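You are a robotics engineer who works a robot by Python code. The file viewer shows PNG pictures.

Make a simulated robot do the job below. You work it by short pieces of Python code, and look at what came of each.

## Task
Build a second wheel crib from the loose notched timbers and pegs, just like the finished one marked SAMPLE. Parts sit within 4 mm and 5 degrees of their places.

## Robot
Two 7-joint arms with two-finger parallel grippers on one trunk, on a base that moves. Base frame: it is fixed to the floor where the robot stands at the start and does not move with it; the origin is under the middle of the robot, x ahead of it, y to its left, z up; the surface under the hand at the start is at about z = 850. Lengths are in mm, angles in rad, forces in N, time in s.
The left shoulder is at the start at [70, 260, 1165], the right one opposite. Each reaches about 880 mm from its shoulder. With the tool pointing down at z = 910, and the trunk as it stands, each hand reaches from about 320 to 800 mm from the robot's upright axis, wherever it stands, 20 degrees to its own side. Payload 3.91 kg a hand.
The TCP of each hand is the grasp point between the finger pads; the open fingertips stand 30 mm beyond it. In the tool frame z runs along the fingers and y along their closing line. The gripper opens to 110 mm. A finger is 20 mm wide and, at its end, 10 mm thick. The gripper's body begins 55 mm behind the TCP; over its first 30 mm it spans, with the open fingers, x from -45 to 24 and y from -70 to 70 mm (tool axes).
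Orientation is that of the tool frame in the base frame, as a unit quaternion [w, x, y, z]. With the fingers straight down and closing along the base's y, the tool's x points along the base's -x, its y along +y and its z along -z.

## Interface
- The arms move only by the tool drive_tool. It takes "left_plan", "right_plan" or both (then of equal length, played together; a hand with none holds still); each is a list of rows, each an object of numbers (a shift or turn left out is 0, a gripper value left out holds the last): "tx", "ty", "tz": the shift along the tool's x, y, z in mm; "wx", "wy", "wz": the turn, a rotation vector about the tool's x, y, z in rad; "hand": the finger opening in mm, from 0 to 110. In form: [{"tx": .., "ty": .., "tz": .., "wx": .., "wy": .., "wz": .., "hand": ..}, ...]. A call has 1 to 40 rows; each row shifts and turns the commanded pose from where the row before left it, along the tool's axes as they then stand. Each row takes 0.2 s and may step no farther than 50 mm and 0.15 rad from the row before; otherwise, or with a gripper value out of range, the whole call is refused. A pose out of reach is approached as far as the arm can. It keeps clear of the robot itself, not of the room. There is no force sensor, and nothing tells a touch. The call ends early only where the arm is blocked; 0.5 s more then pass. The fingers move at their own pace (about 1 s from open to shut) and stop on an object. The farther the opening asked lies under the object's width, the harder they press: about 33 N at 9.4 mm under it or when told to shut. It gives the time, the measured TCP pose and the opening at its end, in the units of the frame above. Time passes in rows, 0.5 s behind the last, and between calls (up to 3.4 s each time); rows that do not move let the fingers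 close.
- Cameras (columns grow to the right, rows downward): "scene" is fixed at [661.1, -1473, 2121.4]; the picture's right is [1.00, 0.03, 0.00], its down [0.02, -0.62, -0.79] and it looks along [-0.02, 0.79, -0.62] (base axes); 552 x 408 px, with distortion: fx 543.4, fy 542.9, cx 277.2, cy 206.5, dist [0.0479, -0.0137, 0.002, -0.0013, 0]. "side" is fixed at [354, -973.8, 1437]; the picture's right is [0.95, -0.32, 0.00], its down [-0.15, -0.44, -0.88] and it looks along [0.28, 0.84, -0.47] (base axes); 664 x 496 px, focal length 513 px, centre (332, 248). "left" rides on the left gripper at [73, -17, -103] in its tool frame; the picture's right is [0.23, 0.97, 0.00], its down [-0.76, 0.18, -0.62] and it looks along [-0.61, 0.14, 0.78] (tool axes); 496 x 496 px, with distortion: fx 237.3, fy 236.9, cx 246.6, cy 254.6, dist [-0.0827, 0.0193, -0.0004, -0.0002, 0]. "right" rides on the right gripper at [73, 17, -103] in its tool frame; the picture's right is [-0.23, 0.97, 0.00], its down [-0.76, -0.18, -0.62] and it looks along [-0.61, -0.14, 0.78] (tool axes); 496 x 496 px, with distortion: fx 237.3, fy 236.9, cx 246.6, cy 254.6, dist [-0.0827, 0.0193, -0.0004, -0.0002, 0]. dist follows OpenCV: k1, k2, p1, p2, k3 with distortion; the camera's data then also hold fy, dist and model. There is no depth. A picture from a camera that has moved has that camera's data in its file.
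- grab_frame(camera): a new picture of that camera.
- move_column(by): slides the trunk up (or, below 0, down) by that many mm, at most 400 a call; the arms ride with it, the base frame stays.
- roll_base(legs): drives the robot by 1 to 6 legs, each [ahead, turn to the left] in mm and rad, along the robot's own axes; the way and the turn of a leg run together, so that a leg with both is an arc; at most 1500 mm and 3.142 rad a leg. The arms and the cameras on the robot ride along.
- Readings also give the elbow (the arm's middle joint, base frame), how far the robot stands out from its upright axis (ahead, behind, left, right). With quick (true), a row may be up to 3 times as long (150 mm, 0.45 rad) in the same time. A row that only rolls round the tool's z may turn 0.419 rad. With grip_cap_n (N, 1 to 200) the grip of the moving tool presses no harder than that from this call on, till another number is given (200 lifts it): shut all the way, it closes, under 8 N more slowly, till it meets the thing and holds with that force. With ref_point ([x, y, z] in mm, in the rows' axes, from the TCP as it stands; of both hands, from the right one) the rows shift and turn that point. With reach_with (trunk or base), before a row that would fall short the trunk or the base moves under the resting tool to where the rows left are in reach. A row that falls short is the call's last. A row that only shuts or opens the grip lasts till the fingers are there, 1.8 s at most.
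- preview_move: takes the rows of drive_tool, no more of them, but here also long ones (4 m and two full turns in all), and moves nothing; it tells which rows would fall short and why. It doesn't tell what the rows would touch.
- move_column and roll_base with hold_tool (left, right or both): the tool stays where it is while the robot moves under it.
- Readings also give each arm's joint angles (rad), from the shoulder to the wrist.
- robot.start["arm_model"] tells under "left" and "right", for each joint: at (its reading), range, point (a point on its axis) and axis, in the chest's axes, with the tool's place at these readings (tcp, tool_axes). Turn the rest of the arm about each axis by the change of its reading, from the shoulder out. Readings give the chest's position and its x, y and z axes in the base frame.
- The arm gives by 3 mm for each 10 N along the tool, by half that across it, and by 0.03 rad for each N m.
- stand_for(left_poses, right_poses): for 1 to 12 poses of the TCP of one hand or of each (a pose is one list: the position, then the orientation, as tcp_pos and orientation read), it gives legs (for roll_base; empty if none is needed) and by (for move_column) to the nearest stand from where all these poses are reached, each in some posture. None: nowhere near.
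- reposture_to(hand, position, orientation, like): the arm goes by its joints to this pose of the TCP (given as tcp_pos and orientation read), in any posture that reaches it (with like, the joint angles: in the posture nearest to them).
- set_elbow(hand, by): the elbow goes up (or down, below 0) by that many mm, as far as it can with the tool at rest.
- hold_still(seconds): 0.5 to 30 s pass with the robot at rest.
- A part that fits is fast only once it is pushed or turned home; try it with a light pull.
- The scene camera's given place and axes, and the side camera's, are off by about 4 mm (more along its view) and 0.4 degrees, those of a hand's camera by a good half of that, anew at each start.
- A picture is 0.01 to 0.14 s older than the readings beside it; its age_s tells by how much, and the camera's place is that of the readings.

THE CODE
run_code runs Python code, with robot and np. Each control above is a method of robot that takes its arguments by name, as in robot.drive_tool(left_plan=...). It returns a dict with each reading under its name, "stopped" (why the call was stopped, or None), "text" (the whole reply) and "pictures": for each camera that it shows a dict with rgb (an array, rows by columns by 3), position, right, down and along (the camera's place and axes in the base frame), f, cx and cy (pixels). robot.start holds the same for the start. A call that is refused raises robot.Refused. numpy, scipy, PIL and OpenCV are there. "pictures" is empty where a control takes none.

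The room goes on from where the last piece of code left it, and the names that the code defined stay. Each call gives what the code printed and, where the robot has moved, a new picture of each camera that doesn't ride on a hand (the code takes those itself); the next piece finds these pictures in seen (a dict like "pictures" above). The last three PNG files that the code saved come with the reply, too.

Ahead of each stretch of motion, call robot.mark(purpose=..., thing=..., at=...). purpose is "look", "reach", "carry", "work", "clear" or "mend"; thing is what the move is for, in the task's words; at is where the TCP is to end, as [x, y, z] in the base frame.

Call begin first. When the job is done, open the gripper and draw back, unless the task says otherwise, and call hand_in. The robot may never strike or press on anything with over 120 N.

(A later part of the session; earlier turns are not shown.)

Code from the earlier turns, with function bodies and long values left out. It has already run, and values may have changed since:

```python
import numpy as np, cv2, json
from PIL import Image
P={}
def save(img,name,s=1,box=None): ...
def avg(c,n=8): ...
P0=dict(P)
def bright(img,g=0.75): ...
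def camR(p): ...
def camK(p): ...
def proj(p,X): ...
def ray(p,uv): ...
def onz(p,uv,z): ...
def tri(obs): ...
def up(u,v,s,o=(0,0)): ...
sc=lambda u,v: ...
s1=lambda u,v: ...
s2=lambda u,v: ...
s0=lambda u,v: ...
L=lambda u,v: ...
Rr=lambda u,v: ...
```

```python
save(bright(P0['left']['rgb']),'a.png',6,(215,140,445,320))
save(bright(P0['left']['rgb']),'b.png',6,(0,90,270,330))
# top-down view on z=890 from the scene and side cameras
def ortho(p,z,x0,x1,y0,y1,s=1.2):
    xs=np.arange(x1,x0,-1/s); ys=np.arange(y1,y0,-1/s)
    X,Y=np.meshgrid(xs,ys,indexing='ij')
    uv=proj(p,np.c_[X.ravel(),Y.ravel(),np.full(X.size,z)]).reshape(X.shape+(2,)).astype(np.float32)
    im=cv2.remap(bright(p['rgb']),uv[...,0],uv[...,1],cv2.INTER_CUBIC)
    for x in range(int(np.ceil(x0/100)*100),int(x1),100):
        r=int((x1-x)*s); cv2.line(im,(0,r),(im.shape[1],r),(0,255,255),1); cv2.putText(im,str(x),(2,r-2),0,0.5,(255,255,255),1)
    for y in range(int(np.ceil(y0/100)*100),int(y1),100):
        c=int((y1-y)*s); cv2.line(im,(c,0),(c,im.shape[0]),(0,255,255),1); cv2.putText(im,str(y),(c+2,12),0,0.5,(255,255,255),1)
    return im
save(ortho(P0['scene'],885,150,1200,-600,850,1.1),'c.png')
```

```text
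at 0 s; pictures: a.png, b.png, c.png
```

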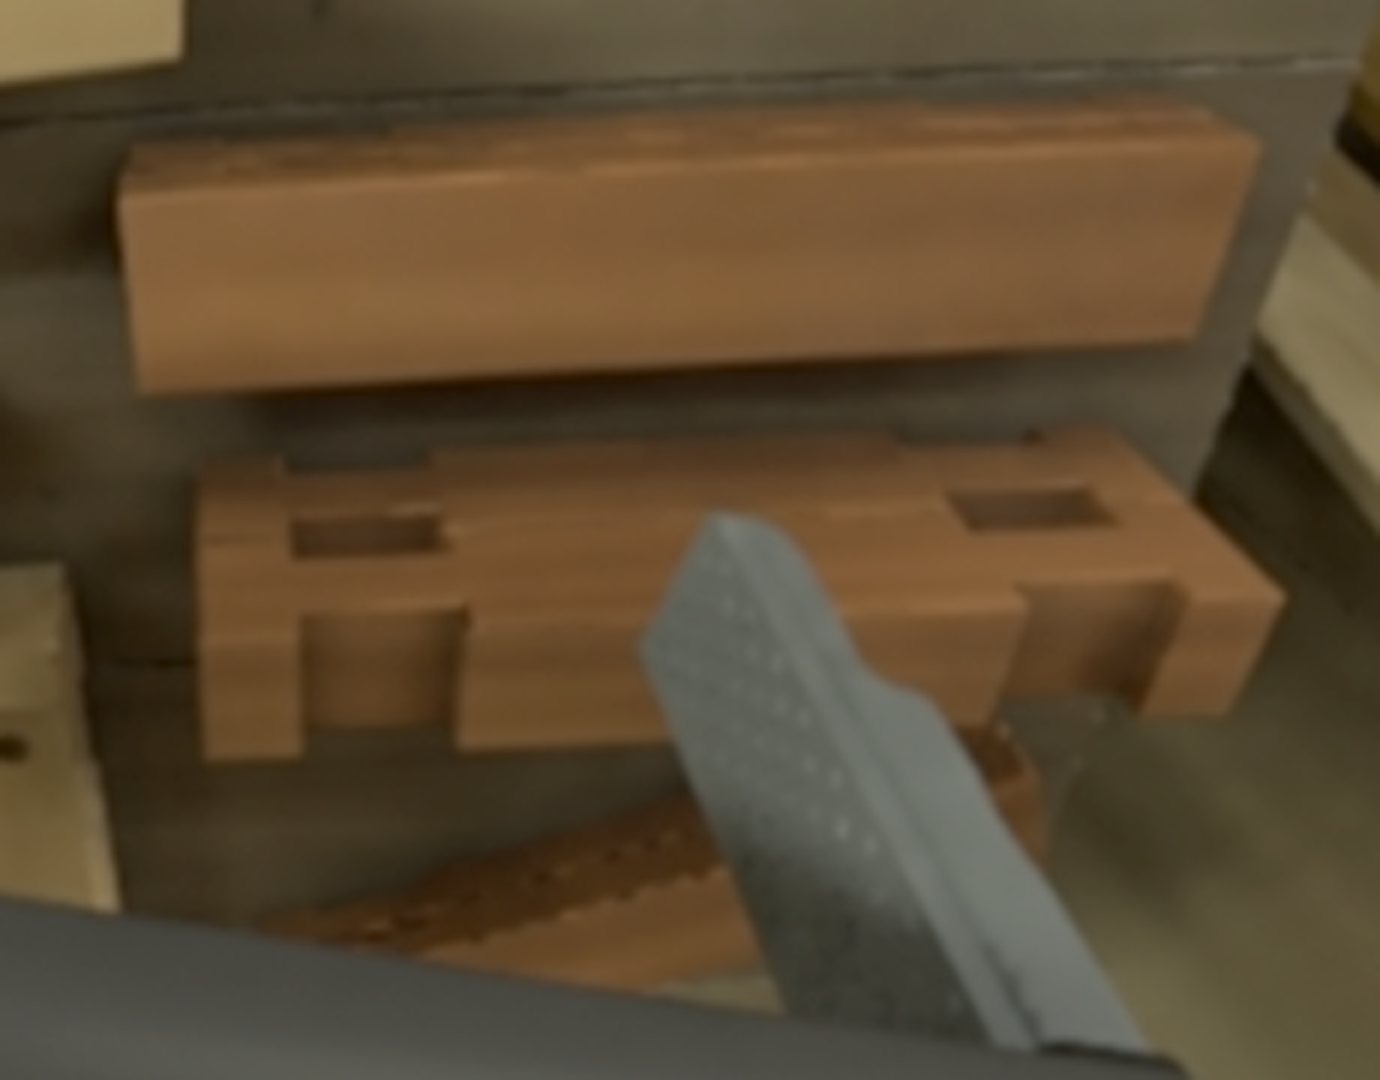

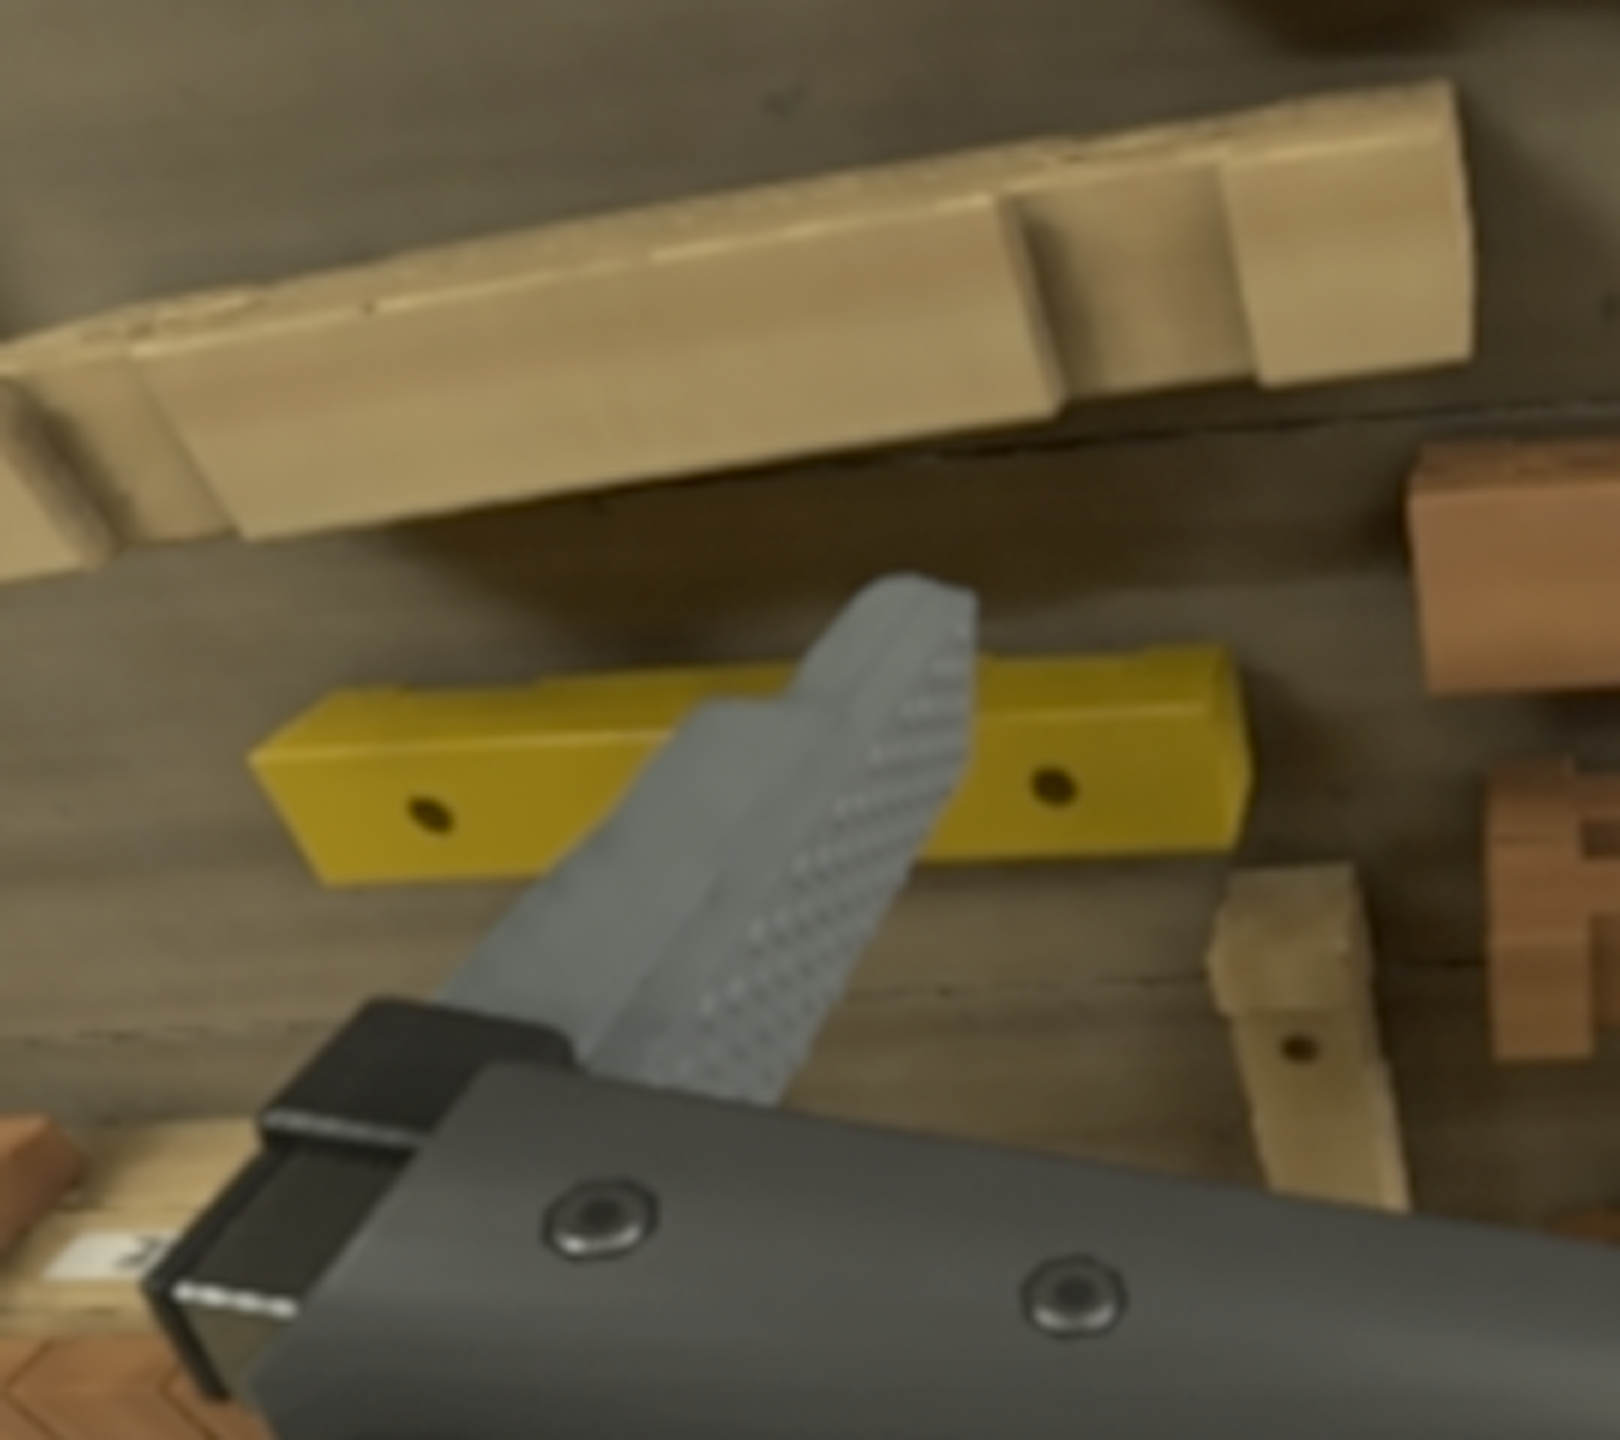

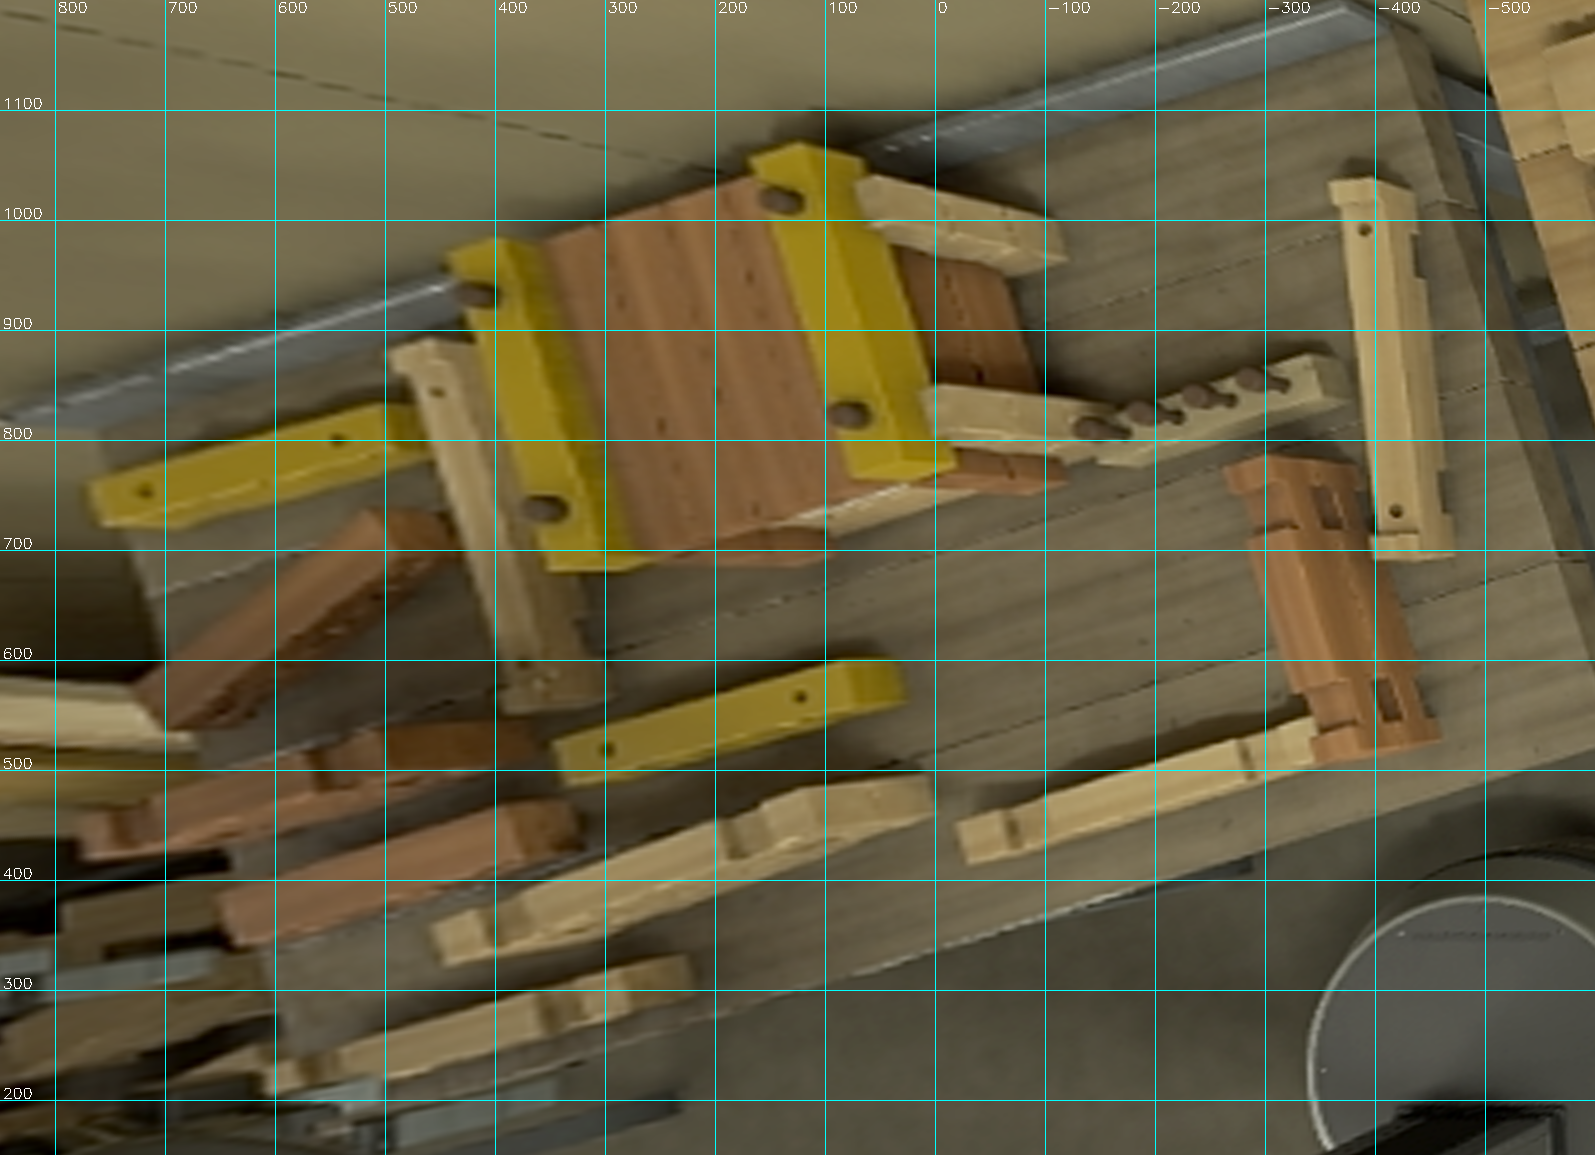

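```python
lib=r'''
import numpy as np, cv2
from scipy.spatial.transform import Rotation as Rot
from scipy.optimize import least_squares
from scipy.ndimage import map_coordinates, gaussian_filter
# ---------- part geometry: columns (x0,x1,zlo,zhi) along the part's length, width w; origin = bottom centre
def columns(kind,V):
    H,D=V['H'],V['D']; nw=V['NW']/2
    def five(Lh,c,n,lo,hi,H): return [(-Lh,-c-n,0,H),(-c-n,-c+n,lo,hi),(-c+n,c-n,0,H),(c-n,c+n,lo,hi),(c+n,Lh,0,H)]
    if kind=='sill': return five(V['L1']/2,V['a'],nw,0,H-D,H),V['W']
    if kind=='mid': return five(V['L1']/2,V['a'],nw,D,H-D,H),V['W']
    if kind=='red': return five(V['L2']/2,V['b'],nw,D,H-D,H),V['W']
    if kind=='cap': return five(V['Lc']/2,V['b'],V['NWc']/2,V['Dc'],V['Hc'],V['Hc']),V['Wc']
    if kind=='plank': return [(-V['Lp']/2,V['Lp']/2,0,V['Hp'])],V['Wp']
    if kind=='block': return [(-V['Lb']/2,V['Lb']/2,0,V['Hb'])],V['Wb']
    if kind=='top':
        Lh=V['L1']/2;a=V['a'];r=V['r'];t=H-V['Dr']
        return [(-Lh,-r,0,H),(-r,-a-nw,0,t),(-a-nw,-a+nw,D,t),(-a+nw,a-nw,0,t),(a-nw,a+nw,D,t),(a+nw,r,0,t),(r,Lh,0,H)],V['W']
_topo={}
def geom(kind,V):
    cols,w=columns(kind,V)
    pts=[]
    for c in cols: pts+=[(c[0],c[2]),(c[1],c[2])]
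    for c in cols[::-1]: pts+=[(c[1],c[3]),(c[0],c[3])]
    pts=np.array(pts,float)
    if kind not in _topo:
        idx=[i for i in range(len(pts)) if np.linalg.norm(pts[i]-pts[i-1])>1e-6]
        q=pts[idx]; keep=[]
        for j in range(len(q)):
            u=q[j]-q[j-1]; v=q[(j+1)%len(q)]-q[j]
            if abs(u[0]*v[1]-u[1]*v[0])>1e-6: keep.append(idx[j])
        _topo[kind]=keep
    q=pts[_topo[kind]]; n=len(q)
    A=np.c_[q[:,0],np.full(n,-w/2),q[:,1]]; B=np.c_[q[:,0],np.full(n,w/2),q[:,1]]
    E0=[A,B,A]; E1=[np.roll(A,-1,0),np.roll(B,-1,0),B]
    if kind in('cap','top'):
        hx,hz=(V['b'],V['Hc']) if kind=='cap' else (V['h'],V['H']-V['Dr'])
        t=np.arange(12)*np.pi/6
        for s in(-1,1):
            C=np.c_[s*hx+V['rh']*np.cos(t),V['rh']*np.sin(t),np.full(12,hz)]
            E0.append(C);E1.append(np.roll(C,-1,0))
    boxes=np.array([[[c[0],-w/2,c[2]],[c[1],w/2,c[3]]] for c in cols])
    return np.vstack(E0),np.vstack(E1),boxes,3*n
def Rz(a): c,s=np.cos(a),np.sin(a); return np.array([[c,-s,0],[s,c,0],[0,0,1.]])
def camR(p):
    R=np.array([p['right'],p['down'],p['along']],float)
    U,S,Vt=np.linalg.svd(R); return U@Vt
def campose(im,V):
    c=im['cam']; R=im['R0']; pos=im['pos0']
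    dr=np.array([V.get(c+'_r%d'%i,0)+V.get(im['id']+'_r%d'%i,0) for i in range(3)])*1e-3
    dt=np.array([V.get(c+'_t%d'%i,0)+V.get(im['id']+'_t%d'%i,0) for i in range(3)])
    return Rot.from_rotvec(dr).as_matrix().T@R, pos+dt@R
def projc(im,R,pos,X):
    K,d=im['K'],im['d']
    Xc=(X-pos)@R.T; z=np.maximum(Xc[:,2],1e-3)
    x=Xc[:,0]/z; y=Xc[:,1]/z; r2=x*x+y*y
    f=1+d[0]*r2+d[1]*r2*r2
    xd=x*f+2*d[2]*x*y+d[3]*(r2+2*x*x); yd=y*f+d[2]*(r2+2*y*y)+2*d[3]*x*y
    return np.stack([K[0,0]*xd+K[0,2],K[1,1]*yd+K[1,2]],1)
def pj(im,V,X):
    R,pos=campose(im,V); return projc(im,R,pos,np.atleast_2d(np.array(X,float)))
def rayc(im,V,uv):
    R,pos=campose(im,V)
    n=cv2.undistortPointsIter(np.array(uv,float).reshape(-1,1,2),im['K'],im['d'],None,None,(3,50,1e-9)).reshape(-1,2)
    v=np.c_[n,np.ones(len(n))]@R
    return pos,v/np.linalg.norm(v,axis=1,keepdims=True)
def onplane(im,V,uv,z):
    pos,v=rayc(im,V,uv); return (pos+v*((z-pos[2])/v[:,2])[:,None]).squeeze()
def occluded(X,pos,Rp,tp,boxes,eps=0.35):
    o=(X-tp)@Rp; d=(pos-X)@Rp; d=np.where(np.abs(d)<1e-9,1e-9,d)
    out=np.zeros(len(X),bool)
    for b in boxes:
        lo=b[0]+eps; hi=b[1]-eps
        t0=(lo-o)/d; t1=(hi-o)/d
        tn=np.minimum(t0,t1).max(1); tf=np.maximum(t0,t1).min(1)
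        out|=(tf>np.maximum(tn,0))&(tn<1)
    return out
def ppose(part,V,im):
    return part['pose'](V,im)
def samples(im,V,step=3.0,only=None):
    R,pos=campose(im,V); out=[]
    G={n:(geom(p['kind'],V),)+tuple(ppose(p,V,im)) for n,p in im['parts'].items()}
    Hh,Ww=im['rgb'].shape[:2]
    for n,((E0,E1,boxes,nl),Rp,tp) in G.items():
        if only is not None and n not in only: continue
        A=E0@Rp.T+tp; B=E1@Rp.T+tp
        ei=[];ts=[]
        ua=projc(im,R,pos,A); ub=projc(im,R,pos,B); Ls=np.minimum(np.linalg.norm(ua-ub,axis=1),600)
        for k in range(len(A)):
            if k>=nl: ei.append(k);ts.append(.5);continue
            if Ls[k]<5: continue
            m=max(1,int((Ls[k]-4)/step)); mg=min(2.5/Ls[k],.5)
            t=mg+(1-2*mg)*(np.arange(m)+.5)/m
            ei+=[k]*m; ts+=list(t)
        if not ei: continue
        ei=np.array(ei);ts=np.array(ts)
        X=A[ei]+(B[ei]-A[ei])*ts[:,None]
        Xc=(X-pos)@R.T
        uv=projc(im,R,pos,X)
        ok=(Xc[:,2]>20)&(np.hypot(Xc[:,0],Xc[:,1])<1.9*Xc[:,2])&(uv[:,0]>4)&(uv[:,0]<Ww-5)&(uv[:,1]>4)&(uv[:,1]<Hh-5)
        ei,ts,X,uv=ei[ok],ts[ok],X[ok],uv[ok]
        if not len(ei): continue
        ok=im['mask'][np.round(uv[:,1]).astype(int),np.round(uv[:,0]).astype(int)]>0
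        for m,((_,_,bx,_),Rq,tq) in G.items(): ok&=~occluded(X,pos,Rq,tq,bx)
        ei,ts,X,uv=ei[ok],ts[ok],X[ok],uv[ok]
        if not len(ei): continue
        T=projc(im,R,pos,X+(B[ei]-A[ei])*1e-3)-uv; T/=np.linalg.norm(T,axis=1,keepdims=True)+1e-12
        out.append(dict(n=n,ei=ei,ts=ts,uv=uv,N=np.c_[-T[:,1],T[:,0]],T=T,hole=ei>=nl))
    # flag samples that have another, parallel, edge close by
    if out:
        from scipy.spatial import cKDTree
        U=np.vstack([s['uv'] for s in out]); N=np.vstack([s['N'] for s in out]); tr=cKDTree(U)
        near=np.full(len(U),99.)
        pr=tr.query_pairs(7,output_type='ndarray')
        if len(pr):
            i,j=pr.T; dd=U[j]-U[i]; dn=np.abs((dd*N[i]).sum(1)); dt=np.sqrt(np.maximum((dd**2).sum(1)-dn**2,0))
            g=(np.abs((N[i]*N[j]).sum(1))>.9)&(dn>.7)&(dt<2.5)
            np.minimum.at(near,i[g],dn[g]); np.minimum.at(near,j[g],dn[g])
        k=0
        for s in out: s['near']=near[k:k+len(s['ei'])]; k+=len(s['ei'])
    return out
def search(im,s,rad,thr=4.0):
    o=np.arange(-rad-1,rad+1.01,.25); F=im['F']
    prof=0
    for dt in(-1,0,1):
        Pn=s['uv'][:,None,:]+o[None,:,None]*s['N'][:,None,:]+(dt*np.where(s['hole'],.3,1))[:,None,None]*s['T'][:,None,:]
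        prof=prof+cv2.remap(F,Pn[...,0].astype(np.float32),Pn[...,1].astype(np.float32),cv2.INTER_CUBIC,borderMode=cv2.BORDER_REPLICATE)/3
    g=np.linalg.norm(prof[:,4:]-prof[:,:-4],axis=2); oo=o[2:-2]
    lim=np.minimum(rad,np.maximum(s['near']*.6,1.0)) if rad<3.5 else np.full(len(g),rad)
    pk=np.zeros_like(g,bool); pk[:,1:-1]=(g[:,1:-1]>=g[:,:-2])&(g[:,1:-1]>g[:,2:])
    sc=np.where(pk&(np.abs(oo)[None]<=lim[:,None]),g*np.exp(-.5*(oo/(rad*.8))**2)[None],0)
    k=np.clip(sc.argmax(1),1,g.shape[1]-2); r=np.arange(len(g))
    a,b,c=g[r,k-1],g[r,k],g[r,k+1]
    off=oo[k]+.25*np.clip(.5*(a-c)/np.minimum(a-2*b+c,-1e-6),-.5,.5)
    w=np.clip((b-thr)/12,0,1)*(sc.max(1)>0)*np.where(s['near']<2.5,.25,1)
    return off,w
def fit(ims,V,free,prior=None,rads=(5,3,2,1.5),only=None,fs=.4,extra=None,verbose=True,step=3.0):
    prior=prior or {}
    x0=np.array([V.get(k,0.) for k in free],float)
    for k in free: V.setdefault(k,0.)
    for rad in rads:
        obs=[]
        for im in ims:
            S=[]
            for s in samples(im,V,step=step,only=only):
                off,w=search(im,s,rad); ok=w>0
                if ok.any(): S.append((s['n'],s['ei'][ok],s['ts'][ok][:,None],(s['uv']+off[:,None]*s['N'])[ok],s['N'][ok],np.sqrt(w[ok])*im.get('w',1)))
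            obs.append(S)
        def res1(im,S,U,Gc):
            R,pos=campose(im,U); r=[np.zeros(0)]
            for n,ei,ts,uv,N,w in S:
                p=im['parts'][n]
                if p['kind'] not in Gc: Gc[p['kind']]=geom(p['kind'],U)
                E0,E1=Gc[p['kind']][:2]; Rp,tp=ppose(p,U,im)
                X=(E0[ei]+(E1[ei]-E0[ei])*ts)@Rp.T+tp
                r.append(((projc(im,R,pos,X)-uv)*N).sum(1)*w)
            return np.concatenate(r)
        allids={im['id'] for im in ims}
        def res(U,base=None,key=None):
            Gc={}; out=[]
            pre=key.split('_')[0] if key else None
            for i,(im,S) in enumerate(zip(ims,obs)):
                if base is not None and ((pre in allids and pre!=im['id']) or (pre in('scene','side','left','right') and pre!=im['cam'])): out.append(base[i])
                else: out.append(res1(im,S,U,Gc))
            return out
        def pri(U):
            r=[(U[k]-(prior[k][0] if k in prior else x0[i]))/(prior[k][1] if k in prior else 30.) for i,k in enumerate(free)]
            if extra: r+=list(extra(U))
            return np.array(r)
        sig=1.0
        for it in range(2):
            rb=res(V); r=np.concatenate(rb); p0=pri(V)
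            J=np.zeros((len(r),len(free))); Jp=np.zeros((len(p0),len(free)))
            for j,k in enumerate(free):
                U=dict(V); U[k]+=1e-2
                J[:,j]=(np.concatenate(res(U,rb,k))-r)/1e-2; Jp[:,j]=(pri(U)-p0)/1e-2
            dx=np.zeros(len(free)); f=max(fs,rad*.25)
            for _ in range(8):
                e=r+J@dx; w=1/(1+(e/f)**2)/sig**2
                Hs=(J*w[:,None]).T@J+Jp.T@Jp
                dx=-np.linalg.solve(Hs,(J*w[:,None]).T@r+Jp.T@p0)
            for j,k in enumerate(free): V[k]+=dx[j]
    rb=res(V)
    if verbose: print('fit:',[(im['id'],len(r),round(float(np.median(np.abs(r))),2) if len(r) else None) for im,r in zip(ims,rb)])
    return dict(zip(free,np.sqrt(np.diag(np.linalg.inv(Hs)))))
def overlay(im,V,s=3,box=None,only=None,g=.75):
    H,W=im['rgb'].shape[:2]; box=box or (0,0,W,H)
    I=(255*(im['rgb']/255.)**g).astype(np.uint8)[box[1]:box[3],box[0]:box[2]]
    I=np.ascontiguousarray(cv2.resize(I,None,fx=s,fy=s,interpolation=cv2.INTER_CUBIC))
    for sm in samples(im,V,step=2.0,only=only):
        for u,v in (sm['uv']-np.array(box[:2])+.5)*s-.5:
            cv2.circle(I,(int(round(u*4)),int(round(v*4))),4,(0,255,255),-1,cv2.LINE_AA,2)
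    return I
'''
open('lib.py','w').write(lib); exec(lib)
V=dict(H=42.,W=42.,D=10.5,NW=45.,L1=338.,L2=275.,a=105.,b=90.,h=127.5,r=150.,Dr=10.,Lc=275.,Wc=42.,Hc=38.,Dc=6.,NWc=45.,Lp=275.,Wp=52.,Hp=20.,rh=6.,Lb=200.,Wb=40.,Hb=30.,zt=848.)
def free_part(n,kind,zf):
    return dict(kind=kind,pose=lambda V,im:(Rz(V[n+'_w']*1e-2),np.array([V[n+'_x'],V[n+'_y'],V['zt']+zf(V)])))
clk=dict(sillB=('sill',1,[(113,372),(163,365),(88,178),(118,173)]),
 mid=('mid',2,[(198,277),(246,269),(303,522),(358,512)]),
 plA=('plank',2,[(243,162),(300,154),(310,322),(370,315)]),
 redB=('red',2,[(345,90),(385,85),(412,250),(460,243)]),
 plB=('plank',2,[(466,130),(512,113),(642,262),(693,243)]),
 capB=('cap',1,[(668,100),(712,93),(755,260),(804,252)]),
 topB=('top',1,[(467,316),(478,338),(862,252),(879,275)]),
 capA=('cap',1,[(381,353),(433,344),(455,563),(514,553)]),
 redA=('red',2,[(335,987),(350,1022),(775,897),(794,935)]),
 topA=('top',1,[(638,1061),(643,1091),(1218,1020),(1232,1052)]),
 sillA=('sill',1,[(243,648),(299,638),(338,1000),(400,990)]))
for n,(k,m,c) in clk.items():
    hh={'plank':V['Hp'],'cap':V['Hc']}.get(k,V['H'])
    X=onz(P0['scene'],[sc(*q)[1] for q in c],V['zt']+m*hh)
    e0=X[:2].mean(0);e1=X[2:].mean(0); d=e1-e0
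    print(n,(e0+e1)/2,np.linalg.norm(d).round(1),np.degrees(np.arctan2(d[1],d[0])).round(1),np.linalg.norm(X[0]-X[1]).round(1),np.linalg.norm(X[2]-X[3]).round(1))
im=P0['left']
print(onz(im,[up(*q,2) for q in [(331,62),(343,150),(406,56),(416,145),(483,51),(487,141),(831,39),(811,134),(902,35),(879,132),(948,129)]],890))
print(onz(im,[up(*q,2) for q in [(470,345),(477,410),(849,326),(829,392)]],888))
print(onz(im,[up(*q,2) for q in [(496,492),(498,532),(857,479),(840,517),(530,488),(585,487),(772,478),(826,476)]],932))
```

```text
sillB [257.9 449.3 890. ] 305.9 103.9 39.7 26.7
mid [413.1 217.7 932. ] 339.4 -70.1 39.5 40.3
plA [407.1 508.  888. ] 269.1 -72.1 51.7 49.5
redB [486.3 554.8 932. ] 276.4 -73.5 36.6 40.5
plB [637.1 597.8 888. ] 271.2 -53.7 51.9 53.6
capB [776.5 625.4 886. ] 282.8 -75.4 43.4 44.2
topB [722.5 420.1 890. ] 346.4 17.6 33.5 37.5
capA [542.8 206.3 886. ] 279.2 -74.6 43.4 44.3
redA [ 648.1 -363.8  932. ] 270.7 16.6 28.8 32.6
topA [ 865.1 -394.7  890. ] 348.5 6.8 22.7 24.9
sillA [ 482.1 -194.5  890. ] 337.7 -73.9 39.7 37.8
[[284.1 260.5 890. ]
 [322.  269.1 890. ]
 [273.5 298.6 890. ]
 [311.  309.3 890. ]
 [262.7 337.1 890. ]
 [300.4 347.7 890. ]
 [214.2 510.1 890. ]
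 [251.3 524.1 890. ]
 [204.1 544.9 890. ]
 [240.1 561.6 890. ]
 [229.  599.3 890. ]]
[[418.3 362.1 888. ]
 [466.3 377.3 888. ]
 [339.5 618.1 888. ]
 [386.9 636.  888. ]]
[[507.  401.6 932. ]
 [545.3 412.4 932. ]
 [431.7 666.9 932. ]
 [467.4 679.2 932. ]
 [497.7 425.3 932. ]
 [487.5 464.8 932. ]
 [447.  599.7 932. ]
 [435.2 640.4 932. ]]
at 0 s; pictures: none, as the robot has not moved
```

```python
def mkim(p,cam,id_,parts,mask=None):
    K,d=camK(p)
    F=cv2.GaussianBlur((255*(p['rgb']/255.)**.75).astype(np.float32),(0,0),.6)
    return dict(rgb=p['rgb'],F=F,K=K,d=d,R0=camR(p),pos0=np.array(p['position'],float),cam=cam,id=id_,parts=parts,mask=np.ones(p['rgb'].shape[:2],np.uint8) if mask is None else mask)
IM={c:mkim(P0[c],c,c[0:2]+'0',{}) for c in P0}
def key(o): return [c for c in P0 if P0[c] is o[0]][0]
pts=[[sc(419,380),s2(1010,493),L(351,441),Rr(843,398)],[sc(469,516),s2(1230,670),L(144,451),Rr(672,468)],[sc(521,328),s2(1172,403),L(432,529),Rr(899,447)],
 [sc(714,1087),s0(1066,735)],[sc(1149,1060),s0(1421,615)],[sc(694,340),s1(427,205)],[sc(929,302),s1(824,110)],[sc(818,552),s1(931,440)],[sc(1076,506),s1(1351,314)],
 [sc(243,648),s2(843,960),Rr(501,359)],[sc(299,638),s2(953,918),Rr(517,400)],[sc(243,162),s2(488,256),L(849,326)],[sc(300,154),s2(597,232),L(829,392)],[sc(370,315),s2(850,413),L(477,410)],
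 [sc(113,372),s2(365,590),L(331,62)],[sc(163,365),s2(470,562),L(343,150)],[sc(345,90),s2(676,101),L(857,479)],[sc(198,277),s2(492,360),L(484,218)],[sc(246,269),s2(580,340),L(490,299)],[sc(763,223),s2(1538,212),Rr(978,551)]]
camkeys=[c+s%i for c in P0 for s in('_r%d','_t%d') for i in range(3)]
camprior={k:(0.,(5. if '_r' in k else 3.) if k[0]=='s' else (3. if '_r' in k else 1.8)) for k in camkeys}
X0=np.array([tri(o)[0] for o in pts])
def f(x):
    U=dict(zip(camkeys,x[:24])); X=x[24:].reshape(-1,3); r=[]
    for Xi,o in zip(X,pts):
        for q in o: r+=list((pj(IM[key(q)],U,Xi)[0]-q[1])/.5)
    r+=[U[k]/camprior[k][1] for k in camkeys]
    r+=[(X[0,2]-X[1,2])/.3,(X[3,2]-X[4,2])/.3,(X[3,2]-X[2,2])/.3]+list((X[5:8,2]-X[8,2])/.3)+list((X[[9,10,14],2]-X[15,2])/.5)
    return np.array(r)
s=least_squares(f,np.r_[np.zeros(24),X0.ravel()],loss='soft_l1')
print(s.x[:24].reshape(4,6)); print(s.x[24:].reshape(-1,3)); print(np.abs(s.fun).max(),s.cost)
V.update(zip(camkeys,s.x[:24])); XB=s.x[24:].reshape(-1,3)
```

```text
[[-2.8 -0.8  2.  -3.7  0.7  0.2]
 [-3.   0.3 -2.1  0.9  0.  -1.5]
 [ 1.7 -1.1 -0.5  0.2 -1.1 -1.2]
 [-2.2  0.8 -2.8  1.5  2.1  1.9]]
[[ 514.4  283.5  887.1]
 [ 562.2  110.2  887.1]
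 [ 592.5  361.6  885.2]
 [ 729.4 -426.5  885.2]
 [ 984.5 -398.1  885.2]
 [ 723.3  141.7 1025.5]
 [ 895.4  195.5 1025.5]
 [ 799.   -99.5 1025.6]
 [ 970.8  -47.1 1025.5]
 [ 410.9  -47.7  892.2]
 [ 445.4  -38.6  892.6]
 [ 337.7  619.9  884.8]
 [ 385.8  638.6  883.9]
 [ 465.6  376.9  886.7]
 [ 282.1  260.4  892.5]
 [ 319.5  269.1  892.5]
 [ 428.4  663.4  934.1]
 [ 331.9  353.6  936.1]
 [ 370.6  365.7  936. ]
 [ 794.8  526.5  886.2]]
10.208971667124956 43.943677169702745
at 0 s; pictures: none, as the robot has not moved
```

```python
V['zt']=850.
for n,(k,m,c) in clk.items():
    hh={'plank':V['Hp'],'cap':V['Hc']}.get(k,V['H'])
    X=onplane(IM['scene'],V,[sc(*q)[1] for q in c],V['zt']+m*hh)
    e0=X[:2].mean(0);e1=X[2:].mean(0); d=e1-e0; ce=(e0+e1)/2
    V[n+'_x'],V[n+'_y']=ce[:2]; V[n+'_w']=np.arctan2(d[1],d[0])*100
V['sillB_x'],V['sillB_y'],V['sillB_w']=257.5,429.,np.radians(-74.3)*100
def setpose(n,A,B):
    V[n+'_x'],V[n+'_y']=((A+B)/2)[:2]; d=B-A; V[n+'_w']=np.arctan2(d[1],d[0])*100
setpose('capA',XB[0],XB[1]); setpose('topA',XB[3],XB[4])
setpose('smp',XB[5:7].mean(0),XB[7:9].mean(0))
setpose('blk',onplane(IM['scene'],V,sc(817,762)[1],920),onplane(IM['scene'],V,sc(903,925)[1],920))
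V.update(L1=350.,W=40.,NW=42.,a=110.,Wc=44.,Hc=37.,Wp=51.,Hp=18.,Lp=272.,L2=275.,Lc=277.,pp=52.,Lb=200.)
def stacked(n,kind,hk):
    return dict(kind=kind,pose=lambda V,im:(Rz(V[n+'_w']*1e-2),np.array([V[n+'_x'],V[n+'_y'],V['zt']+V[hk]])))
parts={}
for n,(k,m,c) in clk.items():
    if m==1: parts[n]=free_part(n,k,lambda V:0)
    else:
        for j in(1,2):
            for s_ in 'xyw': V[n+str(j)+'_'+s_]=V[n+'_'+s_]
        parts[n+'1']=free_part(n+'1',k,lambda V:0); parts[n+'2']=stacked(n+'2',k,'Hp' if k=='plank' else 'H')
parts['blk']=free_part('blk','block',lambda V:0)
# crib slots in the crib frame (x along the long timbers)
def slot(V,s):
    H,D=V['H'],V['D']; c=H-2*D
    k,i=s
    if k=='sill': return 0,(0,i*V['b'],0)
    if k=='red1': return np.pi/2,(i*V['a'],0,c)
    if k=='mid': return 0,(0,i*V['b'],2*c)
    if k=='red2': return np.pi/2,(i*V['a'],0,3*c)
    if k=='top': return 0,(0,i*V['b'],4*c)
    zd=4*c+H-V['Dr']
    if k=='cap': return np.pi/2,(i*V['h'],0,zd-V['Dc'])
    if k=='plank': return np.pi/2,(i*V['pp']/2,0,zd)
def crib_part(cn,s):
    def pose(V,im):
        w,t=slot(V,s); R=Rz(V[cn+'_w']*1e-2)
        return R@Rz(w),R@np.array(t,float)+np.array([V[cn+'_x'],V[cn+'_y'],V['zt']])
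    return dict(kind={'red1':'red','red2':'red'}.get(s[0],s[0]),pose=pose)
for k in['sill','red1','mid','red2','top','cap']:
    for i in(-1,1): parts['S%s%d'%(k,i)]=crib_part('smp',(k,i))
for i in(-3,-1,1,3): parts['Splank%d'%i]=crib_part('smp',('plank',i))
def polymask(polys,s=2):
    m=np.ones((496,496),np.uint8)
    for p in polys: cv2.fillPoly(m,[np.round(np.array(p)/s).astype(np.int32)],0)
    return cv2.erode(m,np.ones((7,7),np.uint8))
IM['left']['mask']=polymask([[(0,760),(70,675),(48,610),(88,548),(125,512),(150,512),(235,412),(262,412),(295,370),(328,375),(325,440),(258,548),(690,615),(643,495),(668,448),(695,455),(725,505),(745,512),(810,628),(830,635),(892,742),(992,920),(992,992),(0,992)]])
IM['right']['mask']=polymask([[(0,925),(85,745),(145,628),(175,620),(235,505),(268,492),(298,445),(325,445),(342,495),(295,612),(735,545),(670,440),(672,365),(705,365),(738,403),(770,405),(865,515),(885,517),(922,555),(918,600),(945,640),(992,720),(992,992),(0,992)]])
for c in IM: IM[c]['parts']=dict(parts)
loose=[n for n in parts if n[0]!='S']
posekeys=lambda ns:[n+'_'+s for n in ns for s in 'xyw']
ims=list(IM.values())
import time; t=time.time()
sd=fit(ims,V,posekeys(loose+['smp']),rads=(6,4,3))
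print(time.time()-t)
save(overlay(IM['scene'],V,5,(170,100,480,380)),'a.png'); save(overlay(IM['side'],V,3,(90,120,664,440)),'b.png'); save(overlay(IM['left'],V,3,(0,0,496,400)),'c.png')
```

```text
fit: [('sc0', 1329, 0.28), ('si0', 2129, 0.44), ('le0', 1522, 0.29), ('ri0', 911, 0.38)]
5.646944284439087
at 0 s; pictures: a.png, b.png, c.png
```

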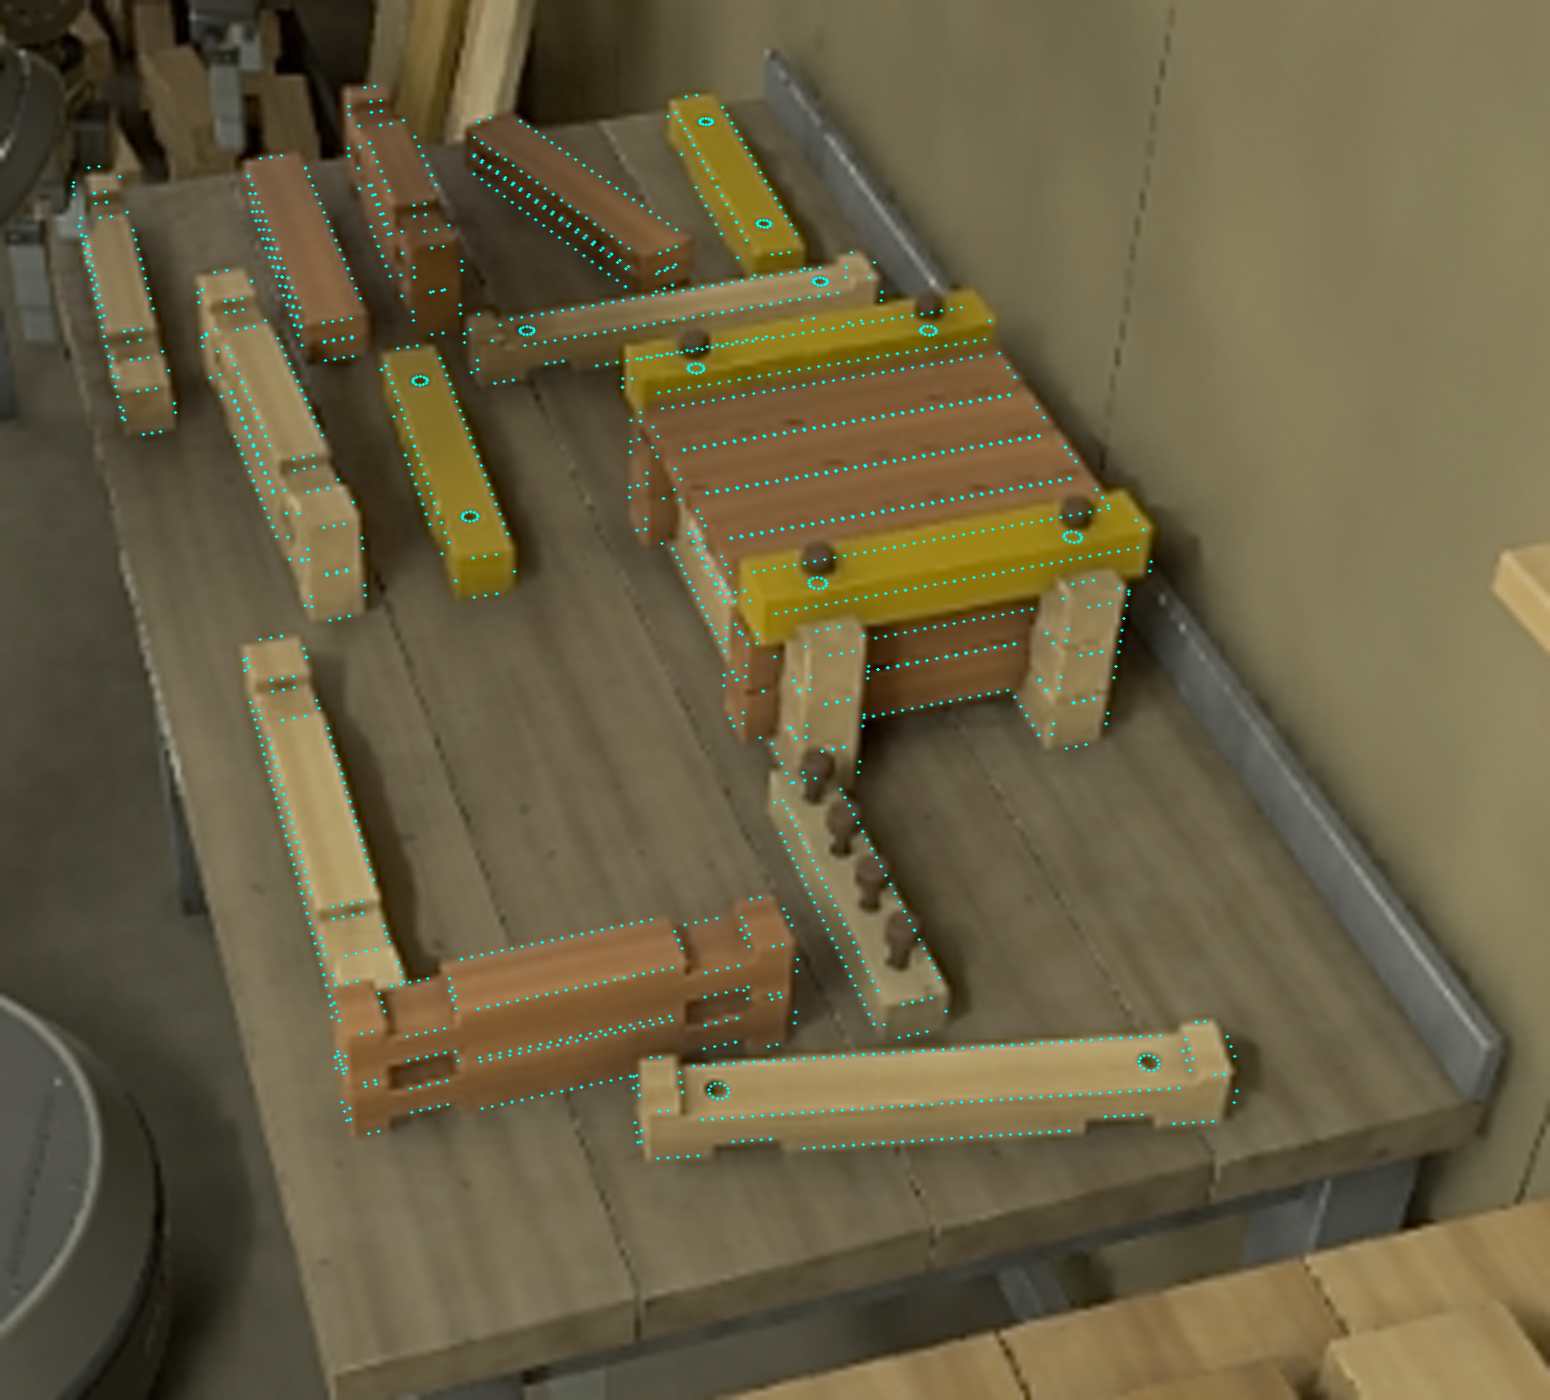

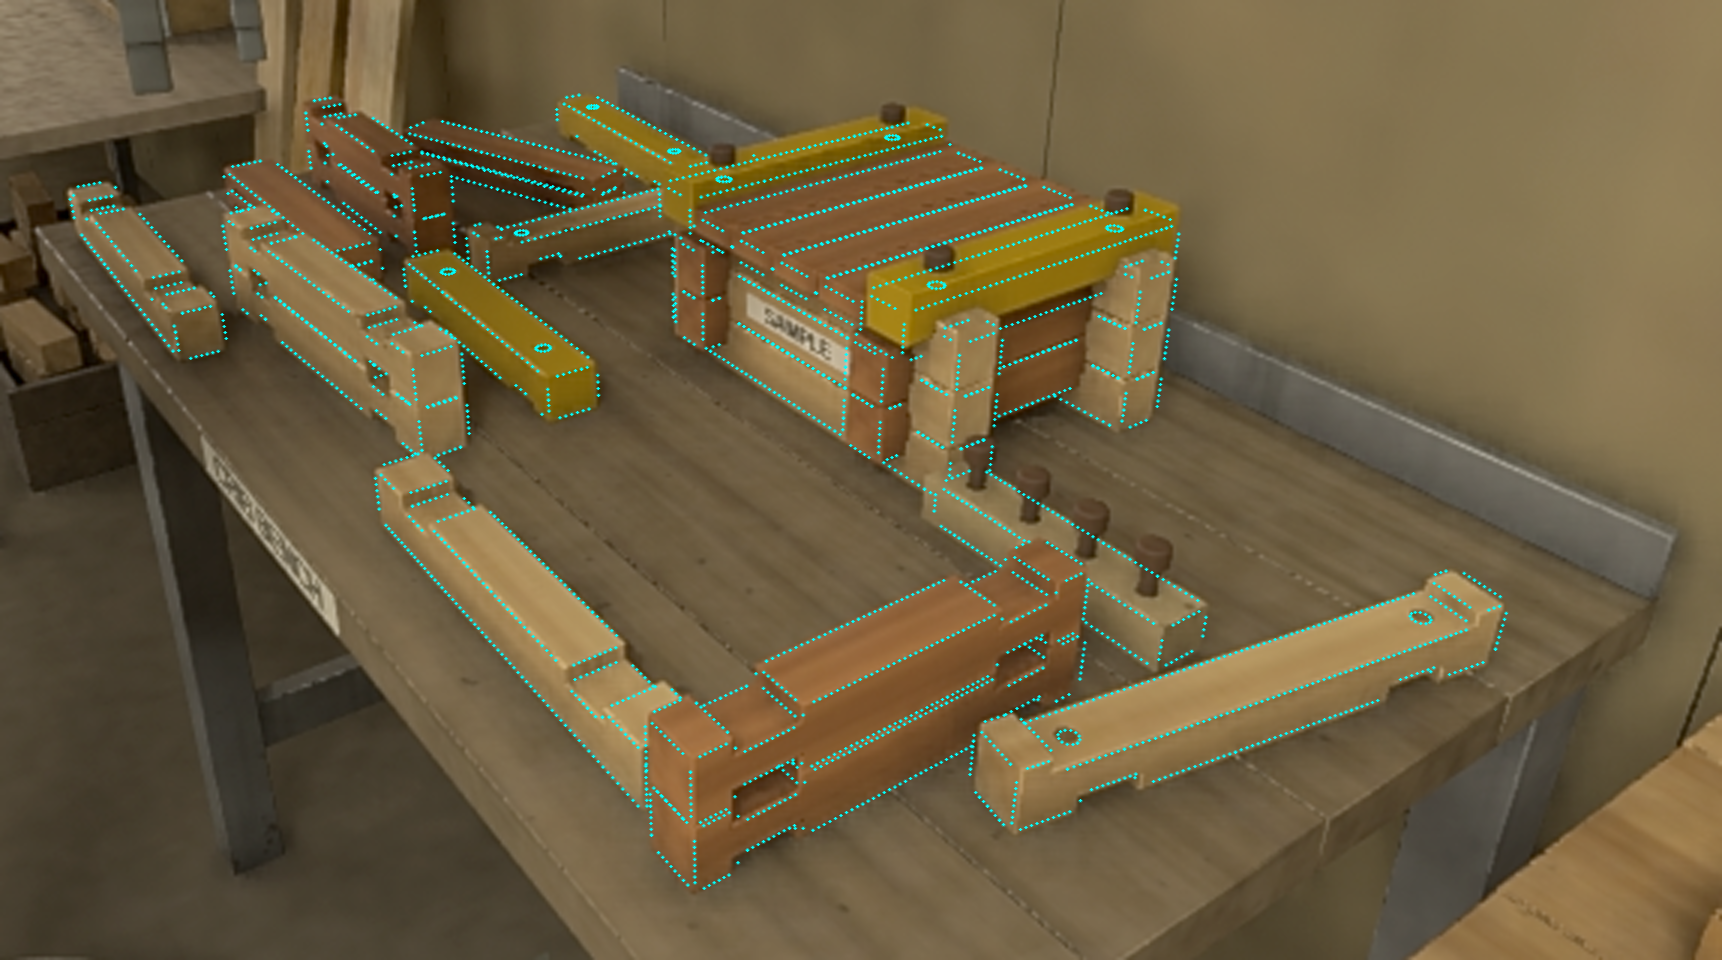

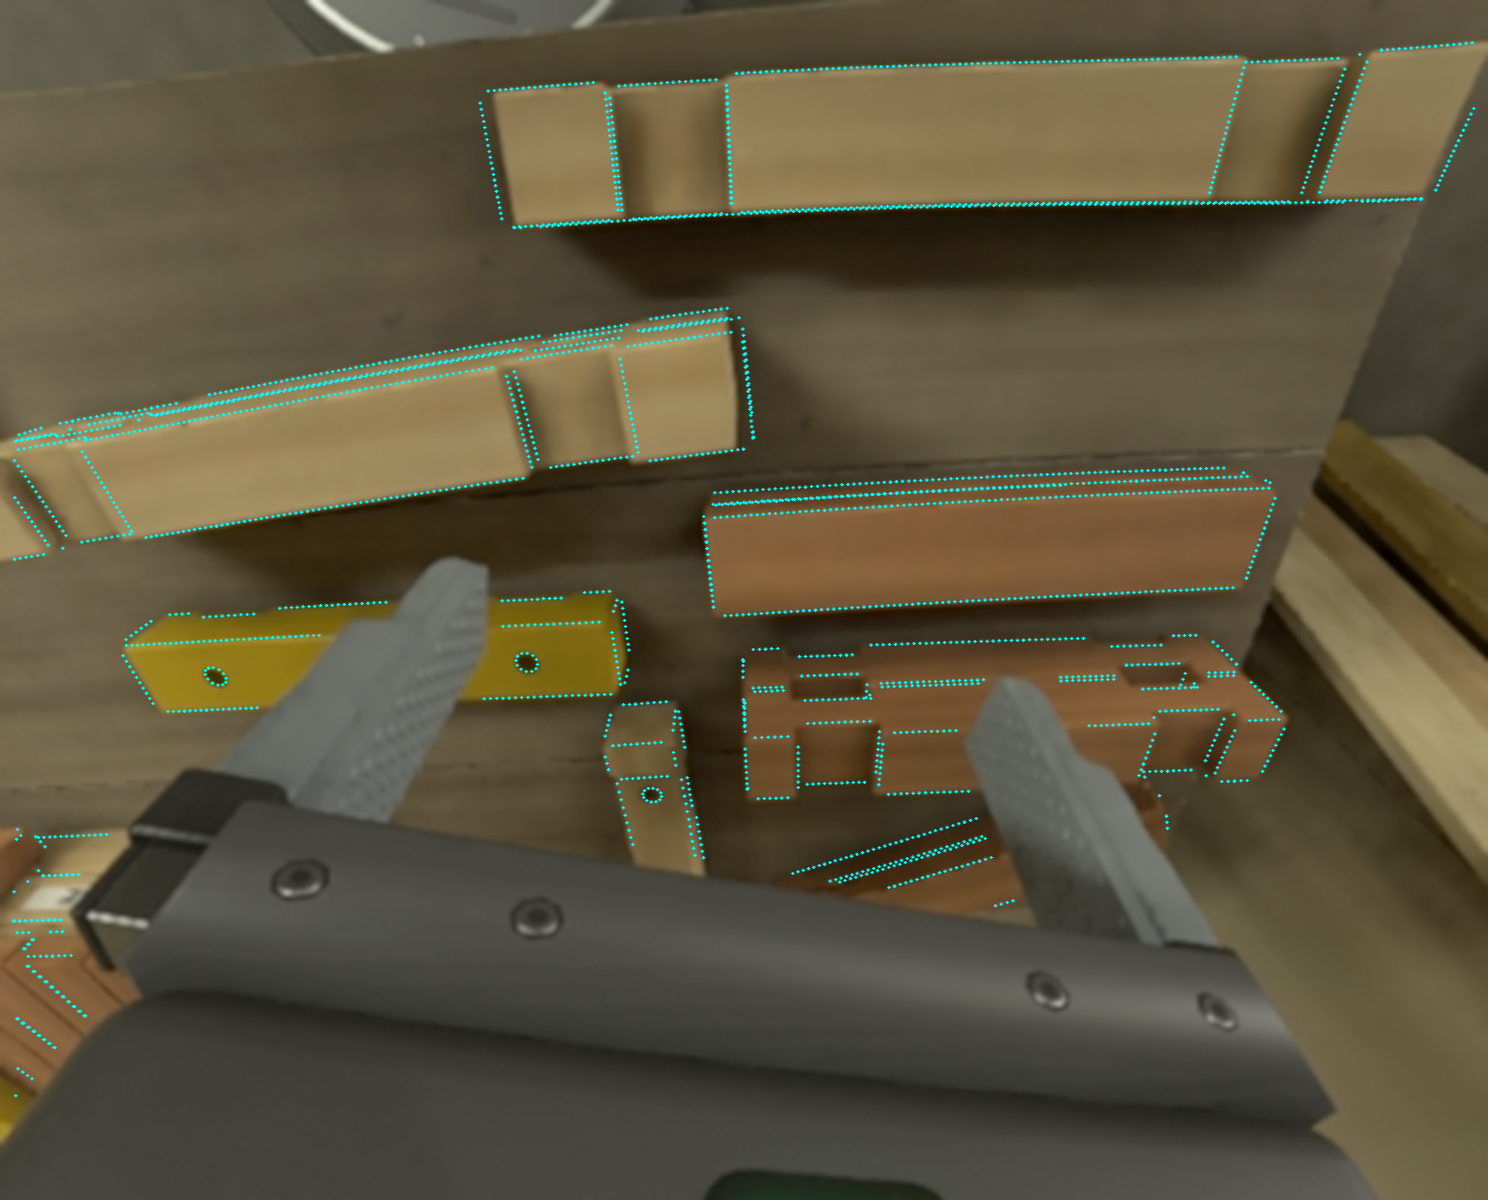

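```python
V.update(L1=340.,H=43.,D=10.3,Dr=8.,Dc=4.,h=127.5,Hc=37.5,W=39.)
dims=['H','W','D','NW','L1','L2','a','b','h','r','Dr','Lc','Wc','Hc','Dc','NWc','Lp','Wp','Hp','rh','Lb','Wb','Hb','zt','pp']
pr=dict(camprior)
allk=posekeys(loose+['smp'])+dims+camkeys
sd=fit(ims,V,allk,pr,rads=(3,2,2,1.5,1.5))
print({k:(round(V[k],1),round(sd[k],1)) for k in dims})
print(np.array([V[k] for k in camkeys]).reshape(4,6))
for n in loose+['smp']: print(n,round(V[n+'_x'],1),round(V[n+'_y'],1),round(np.degrees(V[n+'_w']/100),1))
save(overlay(IM['side'],V,7,(270,140,510,340)),'a.png'); save(overlay(IM['side'],V,5,(280,270,610,430)),'b.png'); save(overlay(IM['right'],V,4,(80,0,496,330)),'c.png')
```

```text
fit: [('sc0', 1249, 0.15), ('si0', 2046, 0.21), ('le0', 1501, 0.17), ('ri0', 837, 0.21)]
{'H': (np.float64(44.5), np.float64(0.2)), 'W': (np.float64(40.1), np.float64(0.1)), 'D': (np.float64(11.0), np.float64(0.1)), 'NW': (np.float64(41.1), np.float64(0.2)), 'L1': (np.float64(341.6), np.float64(0.7)), 'L2': (np.float64(271.3), np.float64(0.8)), 'a': (np.float64(110.3), np.float64(0.2)), 'b': (np.float64(90.5), np.float64(0.3)), 'h': (np.float64(127.9), np.float64(0.4)), 'r': (np.float64(150.5), np.float64(0.7)), 'Dr': (np.float64(9.2), np.float64(0.3)), 'Lc': (np.float64(271.5), np.float64(0.9)), 'Wc': (np.float64(44.8), np.float64(0.4)), 'Hc': (np.float64(38.2), np.float64(0.4)), 'Dc': (np.float64(1.2), np.float64(0.5)), 'NWc': (np.float64(45.0), np.float64(30.0)), 'Lp': (np.float64(272.0), np.float64(0.9)), 'Wp': (np.float64(52.8), np.float64(0.3)), 'Hp': (np.float64(19.3), np.float64(0.3)), 'rh': (np.float64(6.1), np.float64(0.2)), 'Lb': (np.float64(198.8), np.float64(3.2)), 'Wb': (np.float64(41.8), np.float64(0.8)), 'Hb': (np.float64(32.7), np.float64(0.8)), 'zt': (np.float64(847.6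), np.float64(1.5)), 'pp': (np.float64(52.7), np.float64(0.6))}
[[-4.  -1.2  4.9 -2.  -1.4 -0.2]
 [-2.9  1.  -1.3  0.8  0.1 -1.4]
 [ 0.2 -0.4 -0.7  0.3 -1.5 -1.9]
 [-0.9  0.4 -0.7  1.2  1.4  2.6]]
sillB 255.0 428.0 -74.4
mid1 411.1 198.6 -70.1
mid2 410.4 198.2 -70.1
plA1 402.9 497.5 -72.9
plA2 401.2 498.6 -72.7
redB1 483.9 537.4 -73.8
redB2 483.6 536.6 -73.7
plB1 630.9 591.3 -53.2
plB2 631.1 590.6 -53.2
capB 773.6 611.5 -75.2
topB 716.9 400.7 17.3
capA 539.2 196.5 -74.6
redA1 641.7 -377.6 17.2
redA2 641.1 -378.8 17.0
topA 857.9 -412.0 6.2
sillA 479.5 -204.5 -73.5
blk 825.5 -255.8 -72.9
smp 849.2 50.4 -72.7
at 0 s; pictures: a.png, b.png, c.png
```

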